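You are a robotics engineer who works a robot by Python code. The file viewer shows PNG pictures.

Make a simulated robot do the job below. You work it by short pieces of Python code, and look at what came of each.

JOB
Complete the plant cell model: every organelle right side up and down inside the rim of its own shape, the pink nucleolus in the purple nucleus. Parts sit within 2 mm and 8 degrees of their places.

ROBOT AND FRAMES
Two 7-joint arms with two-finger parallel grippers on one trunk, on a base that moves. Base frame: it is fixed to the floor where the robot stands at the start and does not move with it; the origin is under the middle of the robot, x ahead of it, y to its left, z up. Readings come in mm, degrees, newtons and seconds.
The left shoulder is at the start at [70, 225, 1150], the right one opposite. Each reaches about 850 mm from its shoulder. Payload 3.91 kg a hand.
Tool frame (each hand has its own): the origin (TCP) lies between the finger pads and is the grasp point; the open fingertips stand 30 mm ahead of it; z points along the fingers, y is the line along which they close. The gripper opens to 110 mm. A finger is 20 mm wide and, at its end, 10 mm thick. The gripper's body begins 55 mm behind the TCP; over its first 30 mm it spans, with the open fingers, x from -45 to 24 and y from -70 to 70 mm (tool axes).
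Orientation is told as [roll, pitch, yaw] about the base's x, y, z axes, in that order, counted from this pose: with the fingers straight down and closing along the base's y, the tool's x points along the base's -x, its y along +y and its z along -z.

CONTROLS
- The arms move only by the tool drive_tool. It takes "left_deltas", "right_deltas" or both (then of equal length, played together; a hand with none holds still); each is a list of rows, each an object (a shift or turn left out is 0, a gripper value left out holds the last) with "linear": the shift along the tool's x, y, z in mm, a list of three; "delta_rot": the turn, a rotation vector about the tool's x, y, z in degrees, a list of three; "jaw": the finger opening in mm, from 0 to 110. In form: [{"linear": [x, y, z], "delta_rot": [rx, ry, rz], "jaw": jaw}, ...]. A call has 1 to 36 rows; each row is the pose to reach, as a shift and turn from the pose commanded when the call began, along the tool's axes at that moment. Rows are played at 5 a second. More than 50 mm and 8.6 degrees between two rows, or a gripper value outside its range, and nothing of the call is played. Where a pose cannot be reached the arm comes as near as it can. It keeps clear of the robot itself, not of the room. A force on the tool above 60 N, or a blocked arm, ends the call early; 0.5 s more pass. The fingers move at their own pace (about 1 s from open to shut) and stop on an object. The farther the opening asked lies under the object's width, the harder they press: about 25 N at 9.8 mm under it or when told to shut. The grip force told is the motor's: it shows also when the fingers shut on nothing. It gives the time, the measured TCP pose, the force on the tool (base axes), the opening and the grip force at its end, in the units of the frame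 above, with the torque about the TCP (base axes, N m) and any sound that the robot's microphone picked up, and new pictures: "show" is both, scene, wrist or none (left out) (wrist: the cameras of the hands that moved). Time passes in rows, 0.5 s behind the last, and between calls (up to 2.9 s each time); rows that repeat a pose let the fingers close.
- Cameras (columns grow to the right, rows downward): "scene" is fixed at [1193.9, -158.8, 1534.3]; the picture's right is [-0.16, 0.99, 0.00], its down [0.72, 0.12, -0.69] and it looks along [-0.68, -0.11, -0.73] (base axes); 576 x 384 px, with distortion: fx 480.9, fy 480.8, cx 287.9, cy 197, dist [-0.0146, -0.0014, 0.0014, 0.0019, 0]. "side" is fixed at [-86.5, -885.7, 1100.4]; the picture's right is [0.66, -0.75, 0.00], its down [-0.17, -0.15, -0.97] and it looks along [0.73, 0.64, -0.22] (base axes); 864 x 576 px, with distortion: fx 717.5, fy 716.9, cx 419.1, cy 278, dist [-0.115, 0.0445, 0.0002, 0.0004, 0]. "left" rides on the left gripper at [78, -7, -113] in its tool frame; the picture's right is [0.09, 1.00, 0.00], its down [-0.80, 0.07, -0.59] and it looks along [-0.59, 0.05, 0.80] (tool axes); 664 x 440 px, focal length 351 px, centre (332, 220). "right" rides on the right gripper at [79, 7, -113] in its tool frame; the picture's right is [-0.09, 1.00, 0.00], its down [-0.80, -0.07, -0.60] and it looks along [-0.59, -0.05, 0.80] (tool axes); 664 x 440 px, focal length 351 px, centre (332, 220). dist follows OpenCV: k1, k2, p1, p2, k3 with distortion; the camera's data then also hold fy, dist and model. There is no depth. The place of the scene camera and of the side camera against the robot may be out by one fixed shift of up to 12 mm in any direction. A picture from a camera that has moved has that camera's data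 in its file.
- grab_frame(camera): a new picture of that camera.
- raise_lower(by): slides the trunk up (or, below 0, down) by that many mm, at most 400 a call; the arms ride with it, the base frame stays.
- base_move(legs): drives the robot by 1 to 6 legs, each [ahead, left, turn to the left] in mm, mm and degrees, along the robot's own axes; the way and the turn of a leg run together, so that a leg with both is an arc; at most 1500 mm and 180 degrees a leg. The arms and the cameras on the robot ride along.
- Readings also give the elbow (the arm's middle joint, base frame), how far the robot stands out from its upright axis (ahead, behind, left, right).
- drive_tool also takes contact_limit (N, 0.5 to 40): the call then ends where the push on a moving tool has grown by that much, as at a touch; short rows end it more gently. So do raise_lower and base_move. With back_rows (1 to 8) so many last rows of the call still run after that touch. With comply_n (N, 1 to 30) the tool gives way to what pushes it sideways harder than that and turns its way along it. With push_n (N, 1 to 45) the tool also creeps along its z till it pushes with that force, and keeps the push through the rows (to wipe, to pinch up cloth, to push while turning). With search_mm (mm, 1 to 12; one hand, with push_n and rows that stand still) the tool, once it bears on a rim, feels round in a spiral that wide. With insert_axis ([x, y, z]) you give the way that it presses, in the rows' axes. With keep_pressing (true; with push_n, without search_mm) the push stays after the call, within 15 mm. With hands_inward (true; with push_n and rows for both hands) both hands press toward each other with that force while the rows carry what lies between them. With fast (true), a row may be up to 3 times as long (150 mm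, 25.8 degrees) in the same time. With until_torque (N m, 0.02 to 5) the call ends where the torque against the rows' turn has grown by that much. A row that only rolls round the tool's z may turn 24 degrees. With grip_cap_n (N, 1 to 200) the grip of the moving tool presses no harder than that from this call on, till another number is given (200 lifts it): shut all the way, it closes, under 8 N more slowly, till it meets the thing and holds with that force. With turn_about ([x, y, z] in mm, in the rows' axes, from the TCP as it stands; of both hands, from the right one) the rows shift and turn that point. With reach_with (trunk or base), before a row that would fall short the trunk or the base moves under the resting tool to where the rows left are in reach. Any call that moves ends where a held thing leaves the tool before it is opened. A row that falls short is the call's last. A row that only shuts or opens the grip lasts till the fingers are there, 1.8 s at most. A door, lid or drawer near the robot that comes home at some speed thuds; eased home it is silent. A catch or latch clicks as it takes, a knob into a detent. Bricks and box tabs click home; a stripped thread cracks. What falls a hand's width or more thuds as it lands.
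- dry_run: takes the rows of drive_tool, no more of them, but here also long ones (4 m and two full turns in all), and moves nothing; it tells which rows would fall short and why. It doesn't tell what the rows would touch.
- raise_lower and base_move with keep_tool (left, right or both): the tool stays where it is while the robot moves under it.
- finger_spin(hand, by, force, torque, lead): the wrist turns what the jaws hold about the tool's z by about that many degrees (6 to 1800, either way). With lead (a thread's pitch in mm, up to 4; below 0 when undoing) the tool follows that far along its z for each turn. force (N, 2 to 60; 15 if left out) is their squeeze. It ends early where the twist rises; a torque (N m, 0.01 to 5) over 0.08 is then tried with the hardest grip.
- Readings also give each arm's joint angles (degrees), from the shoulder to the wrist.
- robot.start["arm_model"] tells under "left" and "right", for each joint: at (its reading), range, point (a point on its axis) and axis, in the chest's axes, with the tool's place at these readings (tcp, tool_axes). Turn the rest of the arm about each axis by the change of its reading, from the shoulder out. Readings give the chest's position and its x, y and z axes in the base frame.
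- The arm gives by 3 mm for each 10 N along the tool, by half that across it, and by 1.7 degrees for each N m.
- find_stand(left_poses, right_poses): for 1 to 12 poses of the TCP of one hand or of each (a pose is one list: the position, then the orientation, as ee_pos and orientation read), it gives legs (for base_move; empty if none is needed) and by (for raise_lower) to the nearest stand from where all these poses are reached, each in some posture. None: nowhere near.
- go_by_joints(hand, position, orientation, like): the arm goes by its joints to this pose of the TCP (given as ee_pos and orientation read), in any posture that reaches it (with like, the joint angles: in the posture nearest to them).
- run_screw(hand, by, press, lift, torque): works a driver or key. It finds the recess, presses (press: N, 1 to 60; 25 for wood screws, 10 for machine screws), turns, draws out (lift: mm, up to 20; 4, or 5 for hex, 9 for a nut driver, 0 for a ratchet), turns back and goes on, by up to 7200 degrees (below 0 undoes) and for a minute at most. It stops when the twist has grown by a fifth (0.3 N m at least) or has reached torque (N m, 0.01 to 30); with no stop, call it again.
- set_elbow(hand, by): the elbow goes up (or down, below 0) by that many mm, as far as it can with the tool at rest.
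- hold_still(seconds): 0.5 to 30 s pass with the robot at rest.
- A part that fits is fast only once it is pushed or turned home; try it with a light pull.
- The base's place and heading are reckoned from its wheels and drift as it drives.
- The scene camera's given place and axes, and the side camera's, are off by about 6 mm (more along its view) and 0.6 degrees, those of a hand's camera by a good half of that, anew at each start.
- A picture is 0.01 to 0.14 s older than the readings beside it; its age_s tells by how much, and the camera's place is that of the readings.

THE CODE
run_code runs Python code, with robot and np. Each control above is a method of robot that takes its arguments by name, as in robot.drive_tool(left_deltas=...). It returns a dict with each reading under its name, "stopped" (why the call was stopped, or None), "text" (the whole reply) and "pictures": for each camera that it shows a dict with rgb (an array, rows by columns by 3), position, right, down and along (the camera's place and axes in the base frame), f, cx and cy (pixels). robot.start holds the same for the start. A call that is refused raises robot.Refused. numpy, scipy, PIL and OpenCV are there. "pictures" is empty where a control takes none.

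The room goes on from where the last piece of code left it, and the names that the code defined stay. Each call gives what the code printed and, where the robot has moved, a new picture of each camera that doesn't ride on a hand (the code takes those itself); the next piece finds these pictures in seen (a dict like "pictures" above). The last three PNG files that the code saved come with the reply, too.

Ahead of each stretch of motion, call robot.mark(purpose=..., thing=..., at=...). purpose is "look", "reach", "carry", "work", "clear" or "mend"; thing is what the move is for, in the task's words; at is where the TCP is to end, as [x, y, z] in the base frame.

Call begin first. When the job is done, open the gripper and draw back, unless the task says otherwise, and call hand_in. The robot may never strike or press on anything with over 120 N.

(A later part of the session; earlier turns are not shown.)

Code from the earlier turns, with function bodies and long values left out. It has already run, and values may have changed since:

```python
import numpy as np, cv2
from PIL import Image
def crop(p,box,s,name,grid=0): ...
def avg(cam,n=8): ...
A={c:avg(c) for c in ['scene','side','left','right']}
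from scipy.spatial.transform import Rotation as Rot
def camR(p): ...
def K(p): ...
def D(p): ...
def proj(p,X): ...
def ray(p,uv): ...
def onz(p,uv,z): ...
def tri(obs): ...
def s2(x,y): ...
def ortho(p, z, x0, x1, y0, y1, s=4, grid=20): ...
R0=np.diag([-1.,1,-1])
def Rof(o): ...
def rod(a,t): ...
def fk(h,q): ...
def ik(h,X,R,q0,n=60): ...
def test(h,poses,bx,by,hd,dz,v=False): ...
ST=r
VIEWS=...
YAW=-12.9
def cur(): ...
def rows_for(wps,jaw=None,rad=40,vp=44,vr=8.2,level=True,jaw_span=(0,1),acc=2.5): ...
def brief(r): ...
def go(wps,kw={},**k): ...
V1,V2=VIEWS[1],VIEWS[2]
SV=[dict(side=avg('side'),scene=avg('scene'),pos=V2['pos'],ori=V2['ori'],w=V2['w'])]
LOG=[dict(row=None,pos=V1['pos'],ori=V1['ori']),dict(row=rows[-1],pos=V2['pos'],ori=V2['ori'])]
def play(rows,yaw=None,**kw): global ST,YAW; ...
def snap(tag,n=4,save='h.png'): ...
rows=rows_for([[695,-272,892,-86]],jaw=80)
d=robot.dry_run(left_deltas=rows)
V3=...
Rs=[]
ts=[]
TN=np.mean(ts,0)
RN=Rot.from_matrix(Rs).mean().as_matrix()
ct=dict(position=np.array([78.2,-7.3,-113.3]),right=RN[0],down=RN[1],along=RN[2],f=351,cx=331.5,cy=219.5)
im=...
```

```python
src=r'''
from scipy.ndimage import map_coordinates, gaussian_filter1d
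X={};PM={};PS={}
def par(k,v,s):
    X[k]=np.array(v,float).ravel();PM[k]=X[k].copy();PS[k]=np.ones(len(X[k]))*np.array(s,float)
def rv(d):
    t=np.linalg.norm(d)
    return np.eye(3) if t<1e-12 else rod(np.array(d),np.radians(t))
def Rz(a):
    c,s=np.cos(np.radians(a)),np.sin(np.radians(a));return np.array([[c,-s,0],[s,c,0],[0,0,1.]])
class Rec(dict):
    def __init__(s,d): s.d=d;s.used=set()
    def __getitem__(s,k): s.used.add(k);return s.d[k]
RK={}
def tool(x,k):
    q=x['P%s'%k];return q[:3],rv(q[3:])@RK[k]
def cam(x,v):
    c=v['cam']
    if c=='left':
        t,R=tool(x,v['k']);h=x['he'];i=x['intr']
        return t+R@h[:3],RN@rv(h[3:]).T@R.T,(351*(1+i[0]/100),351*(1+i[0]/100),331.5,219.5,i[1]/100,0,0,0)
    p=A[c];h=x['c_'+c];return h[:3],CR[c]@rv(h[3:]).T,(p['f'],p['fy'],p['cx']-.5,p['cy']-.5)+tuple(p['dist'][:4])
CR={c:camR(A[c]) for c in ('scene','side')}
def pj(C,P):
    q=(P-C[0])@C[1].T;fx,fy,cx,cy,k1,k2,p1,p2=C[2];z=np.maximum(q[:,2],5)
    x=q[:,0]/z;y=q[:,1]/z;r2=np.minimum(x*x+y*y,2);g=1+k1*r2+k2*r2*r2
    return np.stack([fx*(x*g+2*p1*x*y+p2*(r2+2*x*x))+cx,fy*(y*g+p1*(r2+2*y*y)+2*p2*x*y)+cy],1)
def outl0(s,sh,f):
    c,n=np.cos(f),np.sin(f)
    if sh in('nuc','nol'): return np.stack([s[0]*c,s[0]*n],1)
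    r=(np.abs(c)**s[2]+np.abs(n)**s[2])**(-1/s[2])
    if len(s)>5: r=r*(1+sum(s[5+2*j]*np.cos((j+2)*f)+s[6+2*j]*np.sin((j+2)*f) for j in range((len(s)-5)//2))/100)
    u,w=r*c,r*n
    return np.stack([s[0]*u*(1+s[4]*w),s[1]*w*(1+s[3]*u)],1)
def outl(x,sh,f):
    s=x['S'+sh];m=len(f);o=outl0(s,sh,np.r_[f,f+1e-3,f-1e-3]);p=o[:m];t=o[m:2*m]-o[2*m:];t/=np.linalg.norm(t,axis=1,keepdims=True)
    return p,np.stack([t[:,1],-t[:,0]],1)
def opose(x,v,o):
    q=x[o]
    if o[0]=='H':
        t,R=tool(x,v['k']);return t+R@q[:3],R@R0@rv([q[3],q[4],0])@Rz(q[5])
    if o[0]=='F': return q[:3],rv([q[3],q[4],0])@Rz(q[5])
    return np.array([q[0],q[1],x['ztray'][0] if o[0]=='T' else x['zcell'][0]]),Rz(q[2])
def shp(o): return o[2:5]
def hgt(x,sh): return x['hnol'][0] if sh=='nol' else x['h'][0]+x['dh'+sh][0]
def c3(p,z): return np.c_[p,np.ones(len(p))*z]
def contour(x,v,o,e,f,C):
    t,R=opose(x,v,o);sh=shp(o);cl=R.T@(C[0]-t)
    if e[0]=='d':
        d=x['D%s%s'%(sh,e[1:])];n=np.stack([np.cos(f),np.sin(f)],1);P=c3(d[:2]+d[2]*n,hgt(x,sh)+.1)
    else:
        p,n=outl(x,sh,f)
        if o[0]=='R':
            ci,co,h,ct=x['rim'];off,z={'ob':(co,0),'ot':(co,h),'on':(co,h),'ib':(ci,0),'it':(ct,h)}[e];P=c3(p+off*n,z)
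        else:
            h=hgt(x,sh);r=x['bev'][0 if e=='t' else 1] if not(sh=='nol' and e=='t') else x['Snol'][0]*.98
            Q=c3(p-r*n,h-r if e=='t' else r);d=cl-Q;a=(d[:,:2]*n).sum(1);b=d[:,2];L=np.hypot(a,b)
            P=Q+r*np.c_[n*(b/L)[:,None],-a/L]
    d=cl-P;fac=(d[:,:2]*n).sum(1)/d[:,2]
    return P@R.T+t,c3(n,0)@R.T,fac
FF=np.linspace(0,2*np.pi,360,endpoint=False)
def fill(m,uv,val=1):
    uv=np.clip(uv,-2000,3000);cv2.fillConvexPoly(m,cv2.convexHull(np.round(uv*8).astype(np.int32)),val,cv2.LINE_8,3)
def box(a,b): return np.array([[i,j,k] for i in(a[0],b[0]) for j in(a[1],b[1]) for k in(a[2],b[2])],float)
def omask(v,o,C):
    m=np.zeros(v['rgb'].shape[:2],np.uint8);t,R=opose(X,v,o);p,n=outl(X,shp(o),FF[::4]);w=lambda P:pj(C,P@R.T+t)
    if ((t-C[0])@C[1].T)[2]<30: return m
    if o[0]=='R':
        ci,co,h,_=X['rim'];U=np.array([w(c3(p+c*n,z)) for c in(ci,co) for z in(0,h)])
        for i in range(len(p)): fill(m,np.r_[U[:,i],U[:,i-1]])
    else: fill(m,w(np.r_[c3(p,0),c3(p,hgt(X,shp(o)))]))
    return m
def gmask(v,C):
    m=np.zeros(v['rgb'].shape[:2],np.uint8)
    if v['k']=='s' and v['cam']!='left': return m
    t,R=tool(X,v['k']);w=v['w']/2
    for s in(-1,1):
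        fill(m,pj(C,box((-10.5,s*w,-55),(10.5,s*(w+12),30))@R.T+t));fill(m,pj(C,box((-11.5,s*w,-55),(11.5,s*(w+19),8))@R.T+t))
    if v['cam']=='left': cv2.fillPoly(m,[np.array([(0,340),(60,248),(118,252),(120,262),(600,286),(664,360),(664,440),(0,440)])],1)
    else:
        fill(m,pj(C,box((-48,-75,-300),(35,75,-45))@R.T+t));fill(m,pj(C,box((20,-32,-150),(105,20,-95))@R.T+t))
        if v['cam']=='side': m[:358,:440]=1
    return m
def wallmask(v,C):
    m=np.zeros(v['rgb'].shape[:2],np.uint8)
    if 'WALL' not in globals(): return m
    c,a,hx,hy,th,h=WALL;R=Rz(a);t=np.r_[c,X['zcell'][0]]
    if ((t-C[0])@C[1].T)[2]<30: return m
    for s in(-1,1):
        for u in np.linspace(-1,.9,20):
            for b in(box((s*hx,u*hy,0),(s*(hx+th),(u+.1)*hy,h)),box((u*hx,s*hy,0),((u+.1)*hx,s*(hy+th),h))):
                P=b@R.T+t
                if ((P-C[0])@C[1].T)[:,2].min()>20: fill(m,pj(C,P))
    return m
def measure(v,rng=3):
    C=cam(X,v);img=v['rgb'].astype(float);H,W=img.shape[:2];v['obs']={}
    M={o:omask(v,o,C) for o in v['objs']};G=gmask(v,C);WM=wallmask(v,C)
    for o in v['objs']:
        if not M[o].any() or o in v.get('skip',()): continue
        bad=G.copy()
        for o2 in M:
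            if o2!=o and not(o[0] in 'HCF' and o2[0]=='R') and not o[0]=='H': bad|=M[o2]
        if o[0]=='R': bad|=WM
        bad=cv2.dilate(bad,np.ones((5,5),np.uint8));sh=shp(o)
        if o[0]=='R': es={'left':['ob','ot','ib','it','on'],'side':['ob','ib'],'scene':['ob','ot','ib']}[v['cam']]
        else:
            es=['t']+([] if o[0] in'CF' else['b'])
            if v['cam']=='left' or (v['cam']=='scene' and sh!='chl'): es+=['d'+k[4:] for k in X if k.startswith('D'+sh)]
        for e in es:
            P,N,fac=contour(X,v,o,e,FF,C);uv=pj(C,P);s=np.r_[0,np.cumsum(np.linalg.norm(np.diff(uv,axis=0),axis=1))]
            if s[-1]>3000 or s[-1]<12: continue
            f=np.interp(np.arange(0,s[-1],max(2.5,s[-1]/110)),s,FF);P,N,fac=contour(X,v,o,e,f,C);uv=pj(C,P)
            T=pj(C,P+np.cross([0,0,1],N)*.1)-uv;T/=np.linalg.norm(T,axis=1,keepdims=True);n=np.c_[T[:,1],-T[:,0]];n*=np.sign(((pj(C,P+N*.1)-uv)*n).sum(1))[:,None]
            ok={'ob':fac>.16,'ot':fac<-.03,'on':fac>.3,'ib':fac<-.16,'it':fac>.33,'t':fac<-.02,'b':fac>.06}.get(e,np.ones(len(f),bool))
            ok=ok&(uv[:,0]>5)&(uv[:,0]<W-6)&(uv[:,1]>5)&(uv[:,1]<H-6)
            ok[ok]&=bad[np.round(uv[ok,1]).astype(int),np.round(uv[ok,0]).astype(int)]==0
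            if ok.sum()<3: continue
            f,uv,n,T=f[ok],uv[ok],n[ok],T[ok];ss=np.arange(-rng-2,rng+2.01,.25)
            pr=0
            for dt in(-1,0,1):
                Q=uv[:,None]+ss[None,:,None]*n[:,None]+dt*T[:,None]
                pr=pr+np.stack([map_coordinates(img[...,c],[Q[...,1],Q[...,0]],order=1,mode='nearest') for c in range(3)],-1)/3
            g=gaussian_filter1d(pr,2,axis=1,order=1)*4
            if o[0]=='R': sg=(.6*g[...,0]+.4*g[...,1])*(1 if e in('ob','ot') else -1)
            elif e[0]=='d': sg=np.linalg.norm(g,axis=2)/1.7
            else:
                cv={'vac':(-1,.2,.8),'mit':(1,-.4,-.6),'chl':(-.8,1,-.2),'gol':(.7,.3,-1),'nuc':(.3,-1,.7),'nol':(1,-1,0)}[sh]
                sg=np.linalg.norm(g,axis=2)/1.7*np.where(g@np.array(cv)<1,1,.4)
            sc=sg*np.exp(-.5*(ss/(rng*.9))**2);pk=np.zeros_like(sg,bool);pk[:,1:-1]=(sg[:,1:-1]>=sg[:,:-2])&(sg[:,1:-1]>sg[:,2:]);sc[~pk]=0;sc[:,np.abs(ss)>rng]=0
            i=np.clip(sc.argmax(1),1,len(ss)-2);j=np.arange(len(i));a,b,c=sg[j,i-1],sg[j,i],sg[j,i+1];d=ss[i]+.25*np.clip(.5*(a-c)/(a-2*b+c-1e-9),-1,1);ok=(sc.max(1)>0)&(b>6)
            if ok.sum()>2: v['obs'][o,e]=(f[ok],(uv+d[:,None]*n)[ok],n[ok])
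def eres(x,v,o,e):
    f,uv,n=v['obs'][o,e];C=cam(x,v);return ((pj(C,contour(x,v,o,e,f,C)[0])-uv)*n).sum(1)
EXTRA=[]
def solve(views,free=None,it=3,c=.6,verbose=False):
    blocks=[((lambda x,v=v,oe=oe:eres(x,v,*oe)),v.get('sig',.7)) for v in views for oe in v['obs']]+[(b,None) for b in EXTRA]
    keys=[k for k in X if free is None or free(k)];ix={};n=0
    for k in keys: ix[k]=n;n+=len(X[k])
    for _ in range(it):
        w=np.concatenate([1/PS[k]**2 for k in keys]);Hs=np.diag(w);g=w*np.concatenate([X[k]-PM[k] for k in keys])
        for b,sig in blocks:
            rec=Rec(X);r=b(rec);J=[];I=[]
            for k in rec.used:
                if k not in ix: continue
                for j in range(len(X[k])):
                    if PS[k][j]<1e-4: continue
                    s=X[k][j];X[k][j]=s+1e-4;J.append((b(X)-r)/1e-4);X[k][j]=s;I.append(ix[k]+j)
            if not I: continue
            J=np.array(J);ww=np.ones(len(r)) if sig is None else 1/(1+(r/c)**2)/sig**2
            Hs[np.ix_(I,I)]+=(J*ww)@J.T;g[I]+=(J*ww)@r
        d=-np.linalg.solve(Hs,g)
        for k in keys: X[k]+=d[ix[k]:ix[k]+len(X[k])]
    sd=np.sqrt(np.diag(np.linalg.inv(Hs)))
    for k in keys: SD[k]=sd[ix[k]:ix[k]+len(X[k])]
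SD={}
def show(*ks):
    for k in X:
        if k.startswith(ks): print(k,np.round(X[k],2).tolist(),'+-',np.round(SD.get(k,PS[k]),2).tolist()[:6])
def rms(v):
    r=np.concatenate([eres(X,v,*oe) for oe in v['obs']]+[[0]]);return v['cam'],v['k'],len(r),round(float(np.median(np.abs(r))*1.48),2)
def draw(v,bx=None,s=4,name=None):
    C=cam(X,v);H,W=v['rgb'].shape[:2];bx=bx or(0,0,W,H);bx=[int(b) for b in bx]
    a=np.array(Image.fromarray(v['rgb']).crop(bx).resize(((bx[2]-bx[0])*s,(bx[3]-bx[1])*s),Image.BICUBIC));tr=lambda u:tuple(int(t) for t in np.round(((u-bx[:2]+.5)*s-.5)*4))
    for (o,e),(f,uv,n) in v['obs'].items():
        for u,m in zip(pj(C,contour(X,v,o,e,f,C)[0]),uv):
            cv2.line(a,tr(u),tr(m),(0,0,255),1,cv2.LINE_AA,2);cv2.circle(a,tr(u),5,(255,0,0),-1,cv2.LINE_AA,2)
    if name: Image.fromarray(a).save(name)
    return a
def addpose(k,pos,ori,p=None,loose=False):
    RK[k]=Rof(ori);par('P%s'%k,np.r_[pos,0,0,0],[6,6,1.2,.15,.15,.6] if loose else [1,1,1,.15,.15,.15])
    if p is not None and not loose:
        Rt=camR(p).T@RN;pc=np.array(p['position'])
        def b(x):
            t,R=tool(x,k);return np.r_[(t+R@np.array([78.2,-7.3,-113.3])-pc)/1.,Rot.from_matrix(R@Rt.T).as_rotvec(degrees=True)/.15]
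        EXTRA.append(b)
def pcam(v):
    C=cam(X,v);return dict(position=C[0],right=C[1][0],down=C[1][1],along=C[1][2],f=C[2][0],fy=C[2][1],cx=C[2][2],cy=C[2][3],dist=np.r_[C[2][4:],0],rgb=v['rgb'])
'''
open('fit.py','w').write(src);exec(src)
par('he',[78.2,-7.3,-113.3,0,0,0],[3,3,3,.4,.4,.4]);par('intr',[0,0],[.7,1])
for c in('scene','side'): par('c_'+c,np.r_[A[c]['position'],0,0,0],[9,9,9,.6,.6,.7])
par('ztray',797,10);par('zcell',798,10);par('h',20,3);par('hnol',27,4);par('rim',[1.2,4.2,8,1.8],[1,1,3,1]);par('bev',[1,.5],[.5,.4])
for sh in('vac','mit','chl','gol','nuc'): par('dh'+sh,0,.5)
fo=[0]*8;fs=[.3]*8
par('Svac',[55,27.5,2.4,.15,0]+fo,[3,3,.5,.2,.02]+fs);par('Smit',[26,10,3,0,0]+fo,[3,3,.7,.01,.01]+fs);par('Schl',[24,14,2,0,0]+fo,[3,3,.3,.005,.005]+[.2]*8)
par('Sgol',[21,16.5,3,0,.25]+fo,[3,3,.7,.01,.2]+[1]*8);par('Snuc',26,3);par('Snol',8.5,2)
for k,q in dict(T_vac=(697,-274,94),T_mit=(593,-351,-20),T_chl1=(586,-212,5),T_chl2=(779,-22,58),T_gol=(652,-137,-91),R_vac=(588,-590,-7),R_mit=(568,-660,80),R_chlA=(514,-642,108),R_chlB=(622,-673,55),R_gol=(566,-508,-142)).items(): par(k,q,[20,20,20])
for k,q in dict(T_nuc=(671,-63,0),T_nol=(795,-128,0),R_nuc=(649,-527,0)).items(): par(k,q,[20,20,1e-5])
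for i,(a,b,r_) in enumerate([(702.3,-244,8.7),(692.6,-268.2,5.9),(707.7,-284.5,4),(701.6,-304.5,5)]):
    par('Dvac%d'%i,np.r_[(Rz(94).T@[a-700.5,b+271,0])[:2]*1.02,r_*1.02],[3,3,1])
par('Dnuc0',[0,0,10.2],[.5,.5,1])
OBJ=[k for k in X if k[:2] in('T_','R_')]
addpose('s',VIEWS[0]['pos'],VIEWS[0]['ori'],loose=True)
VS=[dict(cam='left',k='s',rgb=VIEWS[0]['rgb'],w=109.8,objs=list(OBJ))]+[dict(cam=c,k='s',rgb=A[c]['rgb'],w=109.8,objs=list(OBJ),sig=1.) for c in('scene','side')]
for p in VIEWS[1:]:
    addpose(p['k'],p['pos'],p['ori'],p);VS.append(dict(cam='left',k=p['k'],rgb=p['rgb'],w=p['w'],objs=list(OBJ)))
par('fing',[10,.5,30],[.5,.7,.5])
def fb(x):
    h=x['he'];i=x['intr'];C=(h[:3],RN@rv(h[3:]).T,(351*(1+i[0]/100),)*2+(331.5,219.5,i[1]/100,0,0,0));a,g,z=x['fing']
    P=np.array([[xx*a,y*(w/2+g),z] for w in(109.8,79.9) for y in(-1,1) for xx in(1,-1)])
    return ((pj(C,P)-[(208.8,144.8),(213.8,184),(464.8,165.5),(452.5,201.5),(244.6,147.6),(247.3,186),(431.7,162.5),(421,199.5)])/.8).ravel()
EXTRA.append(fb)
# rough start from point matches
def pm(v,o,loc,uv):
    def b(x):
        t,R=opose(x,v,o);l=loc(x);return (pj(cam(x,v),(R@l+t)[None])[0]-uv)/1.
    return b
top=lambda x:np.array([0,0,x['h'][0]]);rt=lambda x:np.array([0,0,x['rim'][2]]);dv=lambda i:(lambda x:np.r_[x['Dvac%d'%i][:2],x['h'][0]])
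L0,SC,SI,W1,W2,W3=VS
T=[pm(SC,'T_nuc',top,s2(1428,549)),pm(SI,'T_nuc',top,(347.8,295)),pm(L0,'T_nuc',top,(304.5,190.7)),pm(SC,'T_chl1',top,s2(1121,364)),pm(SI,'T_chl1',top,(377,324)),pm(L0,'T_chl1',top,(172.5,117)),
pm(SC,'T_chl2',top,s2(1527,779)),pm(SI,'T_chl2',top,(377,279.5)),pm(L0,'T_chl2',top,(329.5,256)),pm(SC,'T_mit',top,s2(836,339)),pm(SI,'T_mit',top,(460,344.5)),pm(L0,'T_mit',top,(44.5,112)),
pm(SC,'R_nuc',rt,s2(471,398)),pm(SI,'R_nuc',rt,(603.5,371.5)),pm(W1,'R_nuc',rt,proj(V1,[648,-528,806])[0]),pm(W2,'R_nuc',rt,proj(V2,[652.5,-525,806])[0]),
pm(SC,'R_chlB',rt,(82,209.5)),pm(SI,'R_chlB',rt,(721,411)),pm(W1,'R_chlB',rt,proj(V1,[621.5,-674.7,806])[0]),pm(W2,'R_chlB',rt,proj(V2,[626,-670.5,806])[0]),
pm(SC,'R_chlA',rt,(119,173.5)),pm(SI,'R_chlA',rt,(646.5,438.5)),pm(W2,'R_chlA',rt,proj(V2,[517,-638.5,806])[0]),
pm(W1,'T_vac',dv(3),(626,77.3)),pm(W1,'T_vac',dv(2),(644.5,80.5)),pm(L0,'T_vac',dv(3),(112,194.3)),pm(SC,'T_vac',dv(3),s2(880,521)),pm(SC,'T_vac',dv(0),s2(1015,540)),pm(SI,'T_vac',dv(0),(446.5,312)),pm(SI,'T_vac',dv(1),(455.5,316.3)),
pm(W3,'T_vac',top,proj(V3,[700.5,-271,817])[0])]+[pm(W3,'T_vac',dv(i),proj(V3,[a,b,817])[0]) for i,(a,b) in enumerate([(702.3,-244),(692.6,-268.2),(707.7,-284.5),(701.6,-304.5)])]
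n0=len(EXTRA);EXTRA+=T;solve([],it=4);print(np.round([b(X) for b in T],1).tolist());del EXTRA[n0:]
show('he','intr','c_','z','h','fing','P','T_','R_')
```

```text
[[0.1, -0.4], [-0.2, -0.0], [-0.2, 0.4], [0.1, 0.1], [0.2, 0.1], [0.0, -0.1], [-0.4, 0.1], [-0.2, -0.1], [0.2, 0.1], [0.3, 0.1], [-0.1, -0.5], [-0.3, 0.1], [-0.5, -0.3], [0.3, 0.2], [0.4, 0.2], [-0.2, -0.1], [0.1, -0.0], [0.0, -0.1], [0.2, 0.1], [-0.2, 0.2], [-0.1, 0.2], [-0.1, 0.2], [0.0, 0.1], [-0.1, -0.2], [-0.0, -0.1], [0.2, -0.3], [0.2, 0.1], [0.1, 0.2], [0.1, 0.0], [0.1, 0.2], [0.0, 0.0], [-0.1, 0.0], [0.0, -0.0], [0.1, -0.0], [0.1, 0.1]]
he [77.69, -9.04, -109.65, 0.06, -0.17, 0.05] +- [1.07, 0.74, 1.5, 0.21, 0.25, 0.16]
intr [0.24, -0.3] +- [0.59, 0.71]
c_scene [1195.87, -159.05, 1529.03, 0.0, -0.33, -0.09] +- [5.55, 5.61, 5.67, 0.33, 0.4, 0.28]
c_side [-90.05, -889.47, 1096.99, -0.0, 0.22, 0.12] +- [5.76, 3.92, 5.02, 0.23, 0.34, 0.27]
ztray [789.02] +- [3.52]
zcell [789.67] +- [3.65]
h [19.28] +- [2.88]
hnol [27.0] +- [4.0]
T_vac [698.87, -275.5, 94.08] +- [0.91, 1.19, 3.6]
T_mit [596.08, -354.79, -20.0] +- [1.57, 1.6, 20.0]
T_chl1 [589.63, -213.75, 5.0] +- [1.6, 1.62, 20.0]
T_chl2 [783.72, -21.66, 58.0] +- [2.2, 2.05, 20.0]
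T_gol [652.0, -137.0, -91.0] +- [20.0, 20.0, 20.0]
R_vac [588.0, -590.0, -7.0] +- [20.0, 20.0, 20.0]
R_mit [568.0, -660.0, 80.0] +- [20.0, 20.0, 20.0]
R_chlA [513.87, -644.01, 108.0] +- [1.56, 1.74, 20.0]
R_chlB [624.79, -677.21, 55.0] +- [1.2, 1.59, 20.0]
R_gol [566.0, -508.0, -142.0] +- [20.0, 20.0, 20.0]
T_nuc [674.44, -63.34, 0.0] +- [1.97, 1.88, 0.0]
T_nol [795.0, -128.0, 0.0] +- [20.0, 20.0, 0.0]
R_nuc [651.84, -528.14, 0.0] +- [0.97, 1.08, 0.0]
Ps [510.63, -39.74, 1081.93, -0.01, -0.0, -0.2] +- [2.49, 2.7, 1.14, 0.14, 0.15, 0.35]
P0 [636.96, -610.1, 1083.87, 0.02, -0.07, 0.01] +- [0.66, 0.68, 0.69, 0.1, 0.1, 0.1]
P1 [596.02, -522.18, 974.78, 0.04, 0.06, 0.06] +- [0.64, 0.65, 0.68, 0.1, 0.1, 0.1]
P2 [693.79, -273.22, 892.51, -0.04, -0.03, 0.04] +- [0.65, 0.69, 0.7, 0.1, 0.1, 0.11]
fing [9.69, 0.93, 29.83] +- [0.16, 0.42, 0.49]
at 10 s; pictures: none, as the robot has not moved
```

```python
zr=X['zcell'][0]+X['rim'][2];zt=X['ztray'][0]+X['h'][0]
re=lambda xy,v,p,z0,z:onz(pcam(v),proj(p,list(xy)+[z0]),z)[0,:2]
X['R_vac'][:2]=re((591,-587.5),W2,V2,806,zr);X['R_mit'][:2]=re((571,-656),W2,V2,806,zr);X['R_gol'][:2]=re((567,-505.5),W2,V2,806,zr)
X['T_gol'][:2]=re((650,-132.5),L0,A['left'],817,zt);X['T_nol'][:2]=onz(pcam(L0),(259,253),X['ztray'][0])[0,:2]
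cs=[re(q,W2,V2,806,X['zcell'][0]) for q in [(484,-659),(643,-704),(700,-501),(534,-480)]];print(cs)
import time;t0=time.time()
for rng in (4,3,2,1.5):
    for v in VS: measure(v,rng)
    solve(VS,it=2,c=rng/3)
    print([rms(v) for v in VS],time.time()-t0)
show('he','intr','c_','z','h','dh','fing','P','T_','R_','S','rim','bev','D')
draw(W2,(200,10,460,270),5,'a.png');draw(SI,(320,270,760,470),4,'b.png');draw(L0,(20,70,360,280),5,'c.png');
```

```text
[array([ 477.52650722, -670.35643051]), array([ 643.75952014, -717.87510819]), array([ 703.38867055, -505.26581188]), array([ 530.07749472, -482.90267764])]
[('left', 's', 245, 0.21), ('scene', 's', 492, 0.35), ('side', 's', 440, 0.34), ('left', 0, 293, 0.37), ('left', 1, 689, 0.79), ('left', 2, 216, 0.16)] 1.4364252090454102
[('left', 's', 241, 0.19), ('scene', 's', 487, 0.31), ('side', 's', 411, 0.26), ('left', 0, 290, 0.29), ('left', 1, 674, 0.49), ('left', 2, 209, 0.13)] 2.812999725341797
[('left', 's', 242, 0.18), ('scene', 's', 494, 0.29), ('side', 's', 409, 0.25), ('left', 0, 287, 0.29), ('left', 1, 665, 0.26), ('left', 2, 210, 0.13)] 4.288302659988403
[('left', 's', 247, 0.18), ('scene', 's', 492, 0.28), ('side', 's', 405, 0.24), ('left', 0, 282, 0.27), ('left', 1, 652, 0.21), ('left', 2, 211, 0.13)] 5.622849941253662
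he [75.41, -8.49, -108.16, 0.19, 0.24, 0.08] +- [0.82, 0.45, 1.3, 0.12, 0.14, 0.13]
intr [-0.2, 0.14] +- [0.39, 0.29]
c_scene [1195.68, -161.87, 1527.47, 0.05, -0.4, -0.39] +- [3.31, 3.3, 3.52, 0.18, 0.23, 0.16]
c_side [-89.48, -887.43, 1093.47, 0.15, 0.24, 0.02] +- [3.38, 2.38, 2.38, 0.07, 0.11, 0.17]
ztray [783.4] +- [1.42]
zcell [785.92] +- [1.43]
h [22.96] +- [0.41]
hnol [27.9] +- [0.85]
rim [1.93, 3.63, 8.46, 0.17] +- [0.14, 0.12, 0.22, 0.15]
bev [1.39, 0.47] +- [0.37, 0.37]
dhvac [0.51] +- [0.32]
dhmit [0.11] +- [0.35]
dhchl [-0.0] +- [0.36]
dhgol [-0.15] +- [0.39]
dhnuc [-0.39] +- [0.35]
Svac [55.16, 26.69, 2.53, 0.16, 0.0, 0.01, -0.06, -0.0, 0.01, -0.01, -0.1, -0.07, 0.05] +- [0.32, 0.17, 0.06, 0.01, 0.01, 0.3]
Smit [26.5, 9.03, 3.05, -0.0, -0.0, -0.0, -0.03, -0.0, -0.08, 0.0, -0.06, -0.06, 0.04] +- [0.25, 0.2, 0.2, 0.01, 0.01, 0.3]
Schl [23.51, 14.26, 1.95, -0.0, 0.0, -0.0, -0.0, 0.05, 0.08, -0.0, 0.02, 0.01, 0.02] +- [0.19, 0.15, 0.05, 0.0, 0.0, 0.2]
Sgol [21.59, 15.9, 3.18, -0.0, 0.27, -0.01, -0.18, 0.22, -0.02, -0.02, -0.16, -0.6, -0.14] +- [0.35, 0.29, 0.29, 0.01, 0.03, 0.97]
Snuc [26.53] +- [0.14]
Snol [8.58] +- [0.42]
T_vac [699.09, -275.69, 94.68] +- [0.65, 0.82, 0.29]
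T_mit [596.72, -354.1, -21.66] +- [0.75, 0.83, 0.6]
T_chl1 [590.28, -212.75, 4.25] +- [0.85, 1.02, 1.18]
T_chl2 [785.5, -21.44, 55.44] +- [1.21, 1.43, 1.77]
T_gol [656.98, -135.68, -97.95] +- [0.95, 1.17, 2.11]
R_vac [587.81, -589.95, -7.58] +- [0.75, 0.77, 0.3]
R_mit [567.23, -661.73, 79.41] +- [0.87, 0.96, 0.63]
R_chlA [513.18, -643.68, 97.54] +- [0.94, 0.94, 0.95]
R_chlB [623.49, -676.18, 55.16] +- [0.83, 0.94, 0.81]
R_gol [564.96, -506.84, -129.09] +- [0.7, 0.74, 1.34]
T_nuc [676.7, -62.54, 0.0] +- [1.07, 1.3, 0.0]
T_nol [803.89, -128.75, 0.0] +- [1.11, 1.21, 0.0]
R_nuc [650.55, -527.79, 0.0] +- [0.64, 0.68, 0.0]
Dvac0 [27.32, -4.0, 8.8] +- [0.22, 0.16, 0.07]
Dvac1 [3.54, 7.88, 5.92] +- [0.23, 0.14, 0.08]
Dvac2 [-14.22, -6.03, 3.9] +- [0.25, 0.18, 0.1]
Dvac3 [-34.05, 1.9, 4.88] +- [0.27, 0.23, 0.1]
Dnuc0 [0.09, -0.01, 10.59] +- [0.3, 0.29, 0.21]
Ps [512.73, -37.86, 1082.57, 0.05, -0.02, -0.55] +- [1.68, 1.8, 0.92, 0.13, 0.14, 0.15]
P0 [637.4, -609.19, 1084.45, 0.07, -0.1, 0.04] +- [0.61, 0.62, 0.6, 0.09, 0.09, 0.08]
P1 [595.39, -522.82, 974.96, 0.07, 0.15, 0.04] +- [0.56, 0.54, 0.53, 0.09, 0.09, 0.08]
P2 [693.87, -273.42, 891.59, -0.05, -0.02, 0.06] +- [0.58, 0.65, 0.59, 0.1, 0.1, 0.1]
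fing [9.55, 0.37, 29.75] +- [0.15, 0.39, 0.49]
at 10 s; pictures: a.png, b.png, c.png
```

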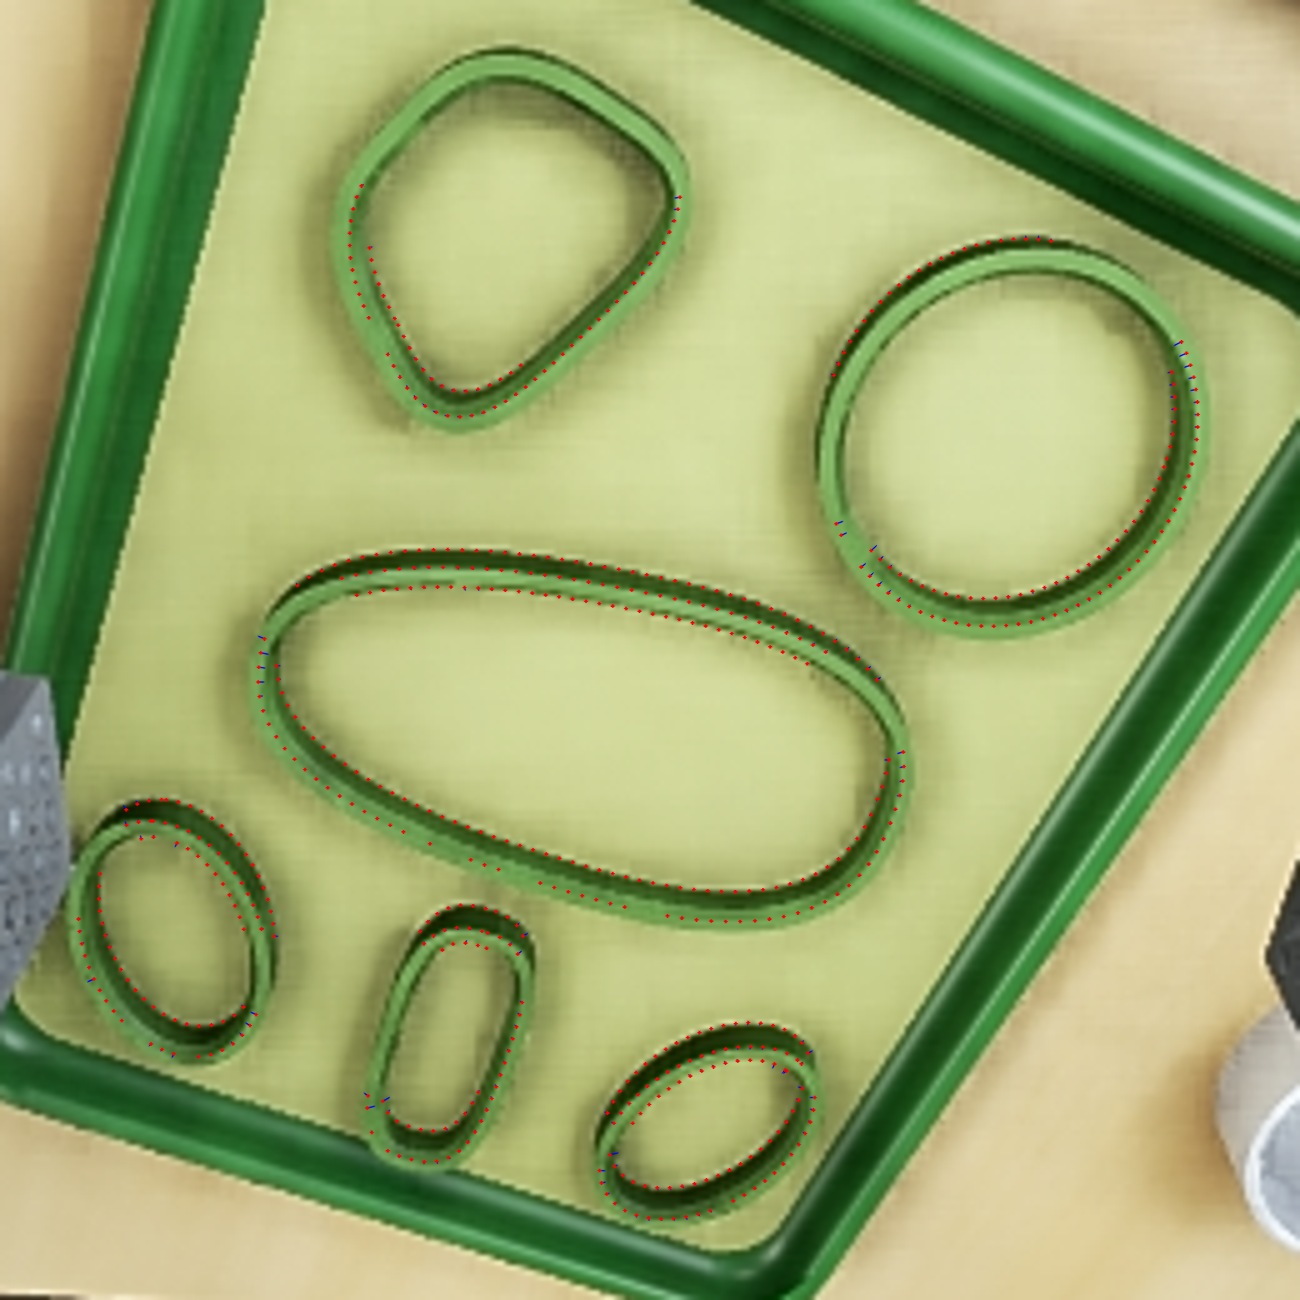

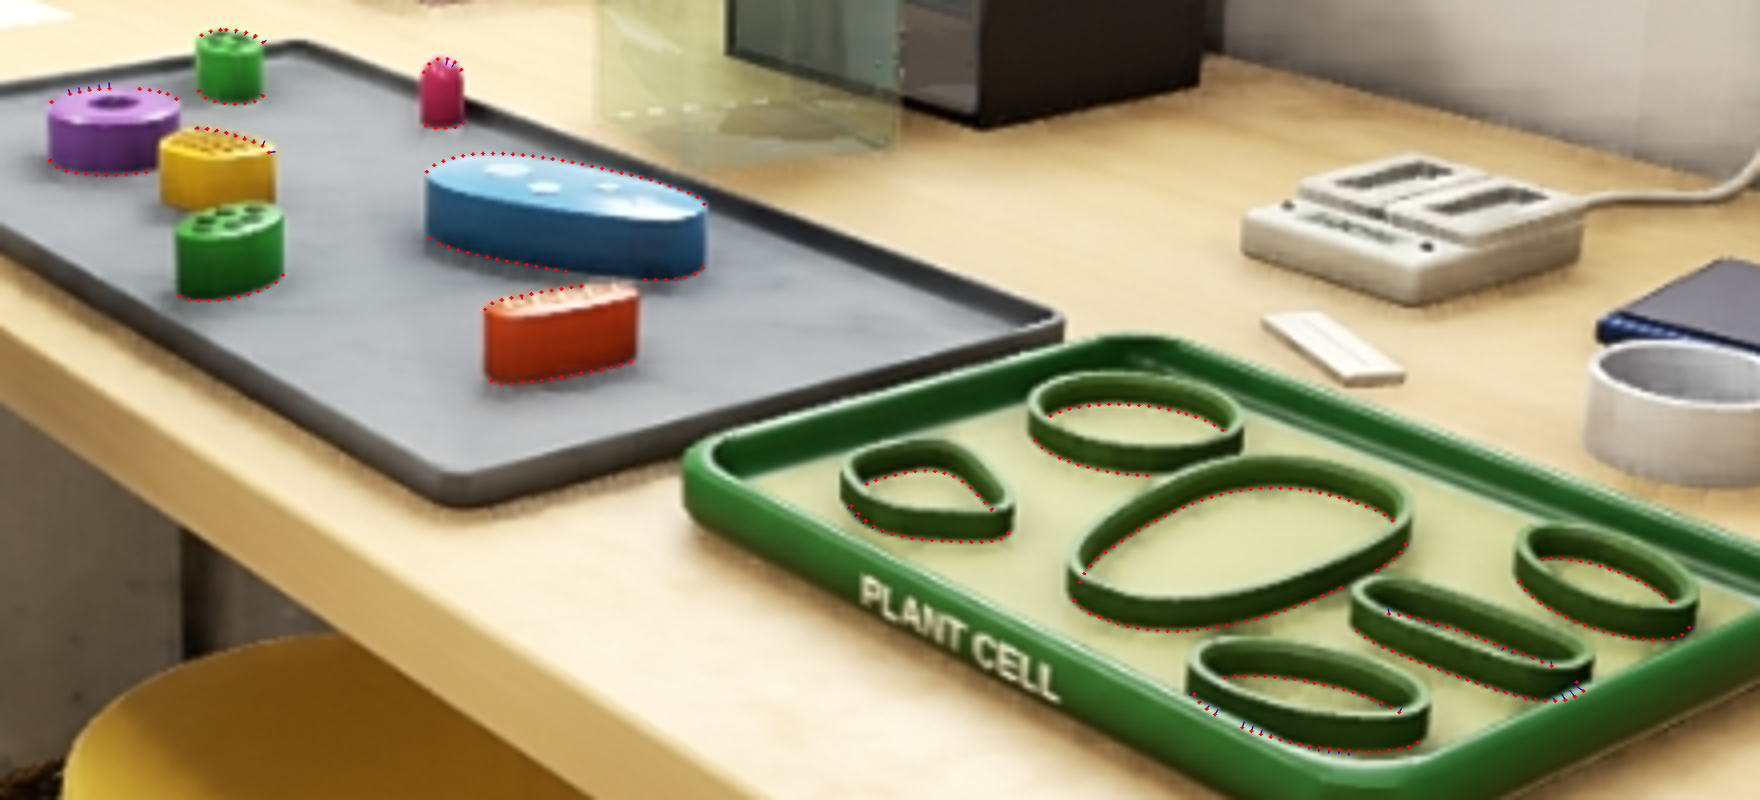

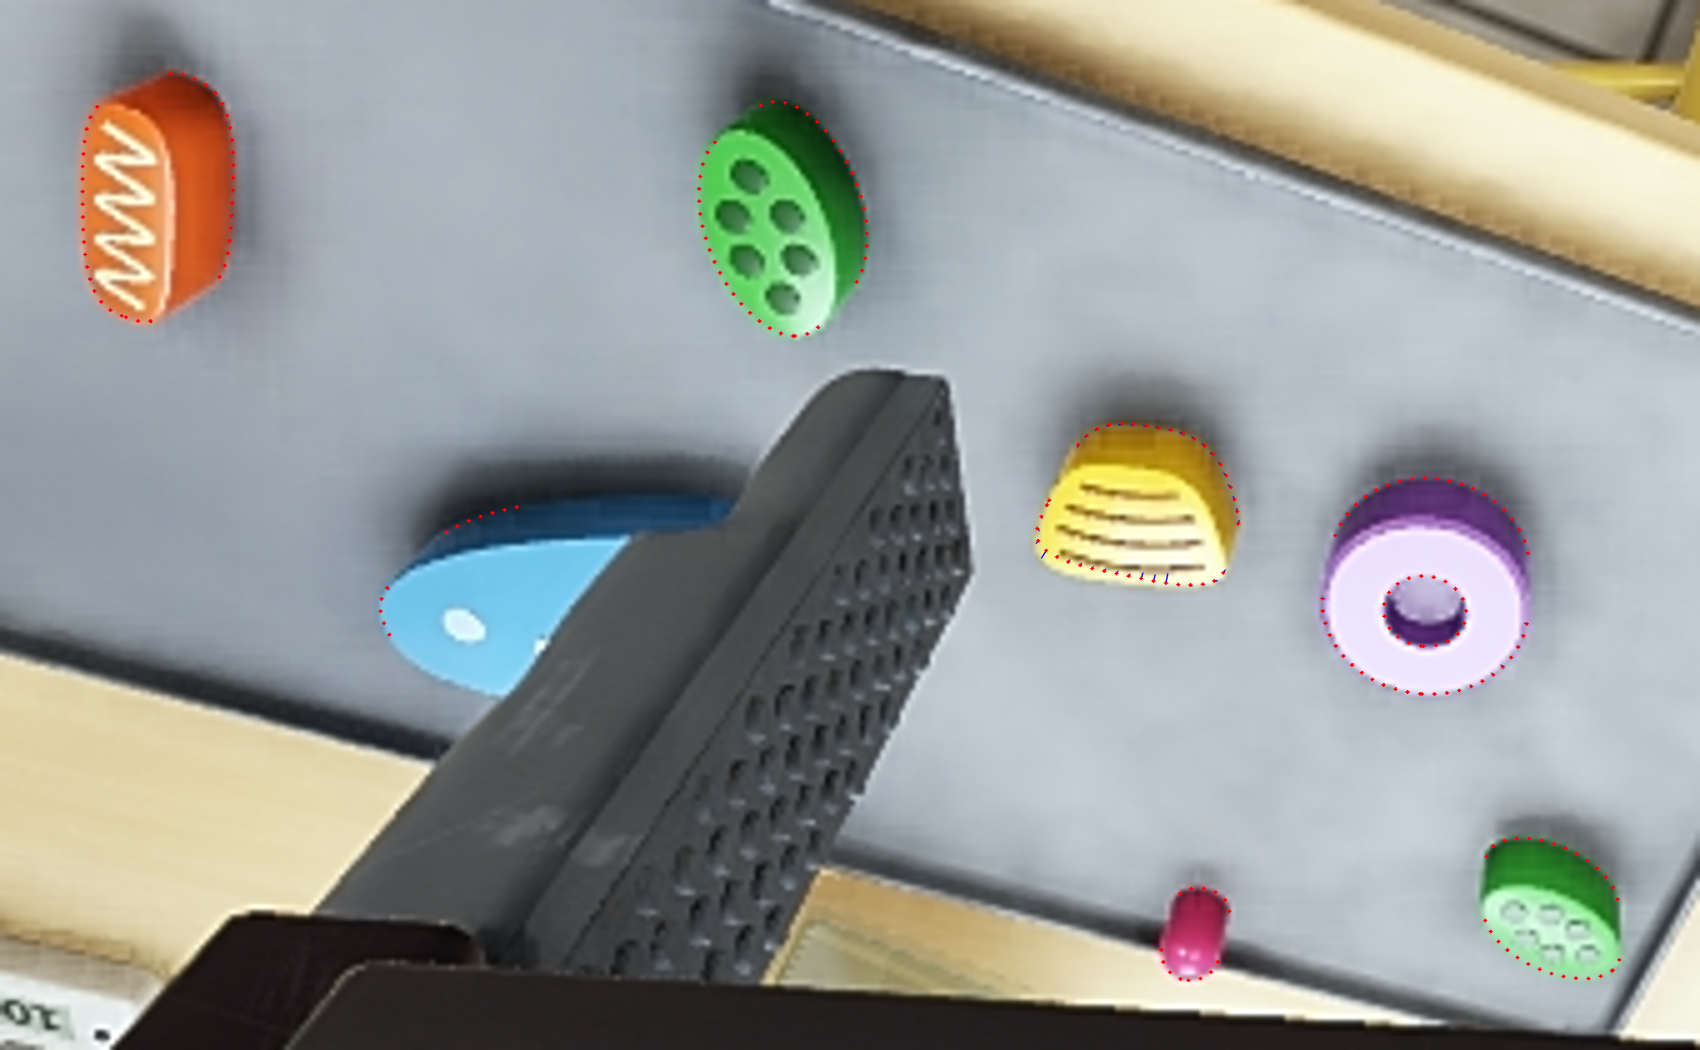

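```python
def patch(a,b):
    global src
    assert a in src,a
    src=src.replace(a,b);open('fit.py','w').write(src)
def reload():
    exec(src.replace("X={};PM={};PS={}\n","").replace("RK={}\n","").replace("EXTRA=[]\n","").replace("SD={}\n",""),globals())
patch("'it':(ct,h)}[e]","'if':(ct,h),'it':tuple(x['rim2'])}[e]")
patch("'left':['ob','ot','ib','it','on'],'side':['ob','ib']","'left':['ob','ot','ib','it']+(['on','if'] if rng<2 else []),'side':['ob','ib']+(['on'] if rng<2 else [])")
patch("'it':fac>.33","'if':fac<-.2,'it':fac>.05")
patch("sg=(.6*g[...,0]+.4*g[...,1])*(1 if e in('ob','ot') else -1)","sg=((.7*g[...,0]+.3*g[...,1]) if rng<2 else 3*(g[...,0]-.7*g[...,1]))*(1 if e in('ob','ot','if') else -1)")
patch("sg=np.linalg.norm(g,axis=2)/1.7*np.where(g@np.array(cv)<1,1,.4)","sg=np.linalg.norm(g,axis=2)/1.7*np.where(g@np.array(cv)<1,1,.4) if rng<2 else -(gaussian_filter1d(pr/(pr.mean(2,keepdims=True)+20),2,axis=1,order=1)*600)@np.array(cv)")
reload();par('rim2',[1,7],[1,3]);X['rim'][:]=[1.5,4.3,8.5,2];X['T_gol'][2]=-91
WALL=(np.array([589.5,-593.5]),-15.6,86,111,10,14)
for rng in (3,2.5,2,1.2,1.2):
    for v in VS: measure(v,rng)
    solve(VS,it=2,c=rng/3)
    print([rms(v) for v in VS])
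show('he','intr','c_','z','h','dh','fing','P','T_','R_','S','rim','bev')
draw(W2,(200,10,460,270),5,'a.png');draw(W3,(270,10,430,220),5,'b.png');draw(W1,(220,0,480,120),6,'c.png');
```

```text
[('left', 's', 231, 0.3), ('scene', 's', 447, 0.29), ('side', 's', 337, 0.23), ('left', 0, 319, 0.47), ('left', 1, 677, 0.26), ('left', 2, 207, 0.15)]
[('left', 's', 237, 0.3), ('scene', 's', 445, 0.28), ('side', 's', 335, 0.2), ('left', 0, 323, 0.19), ('left', 1, 680, 0.19), ('left', 2, 211, 0.15)]
[('left', 's', 235, 0.3), ('scene', 's', 447, 0.29), ('side', 's', 342, 0.21), ('left', 0, 321, 0.16), ('left', 1, 687, 0.17), ('left', 2, 212, 0.15)]
[('left', 's', 243, 0.17), ('scene', 's', 431, 0.2), ('side', 's', 469, 0.15), ('left', 0, 336, 0.12), ('left', 1, 847, 0.13), ('left', 2, 179, 0.12)]
[('left', 's', 249, 0.16), ('scene', 's', 426, 0.19), ('side', 's', 459, 0.15), ('left', 0, 330, 0.12), ('left', 1, 841, 0.12), ('left', 2, 214, 0.12)]
he [77.51, -9.27, -109.04, -0.01, -0.26, -0.01] +- [0.82, 0.44, 1.29, 0.11, 0.13, 0.13]
intr [-0.21, -0.24] +- [0.37, 0.28]
c_scene [1199.28, -161.68, 1528.38, 0.2, -0.13, -0.19] +- [3.42, 3.45, 3.65, 0.19, 0.24, 0.17]
c_side [-89.09, -890.43, 1096.19, 0.07, 0.16, 0.21] +- [3.35, 2.35, 2.19, 0.07, 0.1, 0.17]
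ztray [785.88] +- [1.38]
zcell [789.23] +- [1.41]
h [22.75] +- [0.41]
hnol [28.15] +- [0.84]
rim [0.67, 4.82, 8.43, 2.27] +- [0.13, 0.12, 0.13, 0.13]
bev [1.46, 0.47] +- [0.37, 0.37]
dhvac [0.41] +- [0.31]
dhmit [-0.01] +- [0.34]
dhchl [-0.1] +- [0.35]
dhgol [0.24] +- [0.38]
dhnuc [-0.46] +- [0.36]
Svac [55.65, 26.78, 2.5, 0.16, 0.0, 0.0, -0.0, -0.03, -0.02, -0.01, 0.01, -0.06, -0.0] +- [0.31, 0.16, 0.06, 0.01, 0.01, 0.3]
Smit [26.65, 9.39, 2.98, -0.0, 0.0, -0.0, -0.01, 0.03, 0.03, 0.0, -0.02, -0.01, 0.08] +- [0.25, 0.17, 0.17, 0.01, 0.01, 0.3]
Schl [23.71, 14.3, 1.99, 0.0, -0.0, -0.0, -0.0, -0.02, -0.03, 0.0, -0.03, 0.01, -0.02] +- [0.18, 0.14, 0.05, 0.0, 0.0, 0.2]
Sgol [21.85, 16.64, 3.09, 0.0, 0.24, -0.25, 0.54, -0.36, -0.12, -0.06, 0.52, 0.42, 0.31] +- [0.3, 0.29, 0.27, 0.01, 0.03, 0.97]
Snuc [26.75] +- [0.13]
Snol [8.38] +- [0.43]
T_vac [699.23, -275.64, 94.74] +- [0.65, 0.82, 0.29]
T_mit [596.52, -354.46, -21.5] +- [0.74, 0.82, 0.61]
T_chl1 [589.22, -212.99, 4.84] +- [0.86, 1.02, 1.2]
T_chl2 [784.72, -20.35, 55.2] +- [1.2, 1.44, 1.8]
T_gol [656.88, -136.34, -91.38] +- [0.94, 1.16, 2.04]
R_vac [589.16, -590.18, -7.44] +- [0.74, 0.76, 0.28]
R_mit [569.1, -662.3, 79.47] +- [0.85, 0.95, 0.51]
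R_chlA [513.95, -643.99, 99.18] +- [0.92, 0.93, 0.76]
R_chlB [625.17, -676.95, 54.73] +- [0.82, 0.94, 0.6]
R_gol [565.14, -506.94, -127.37] +- [0.7, 0.69, 1.65]
T_nuc [675.44, -62.26, 0.0] +- [1.07, 1.31, 0.0]
T_nol [803.56, -127.72, 0.0] +- [1.1, 1.21, 0.0]
R_nuc [652.04, -527.83, 0.0] +- [0.63, 0.66, 0.0]
Ps [509.91, -39.05, 1082.34, -0.02, 0.02, -0.26] +- [1.68, 1.79, 0.92, 0.13, 0.13, 0.15]
P0 [637.07, -610.06, 1083.8, 0.04, -0.09, -0.01] +- [0.61, 0.61, 0.59, 0.09, 0.09, 0.08]
P1 [595.76, -522.03, 974.69, 0.05, 0.09, 0.09] +- [0.55, 0.53, 0.51, 0.09, 0.09, 0.08]
P2 [693.92, -273.41, 892.57, -0.07, -0.04, 0.05] +- [0.58, 0.65, 0.58, 0.1, 0.1, 0.1]
fing [9.7, 0.96, 29.8] +- [0.15, 0.39, 0.49]
rim2 [0.62, 6.68] +- [0.16, 0.39]
at 10 s; pictures: a.png, b.png, c.png
```

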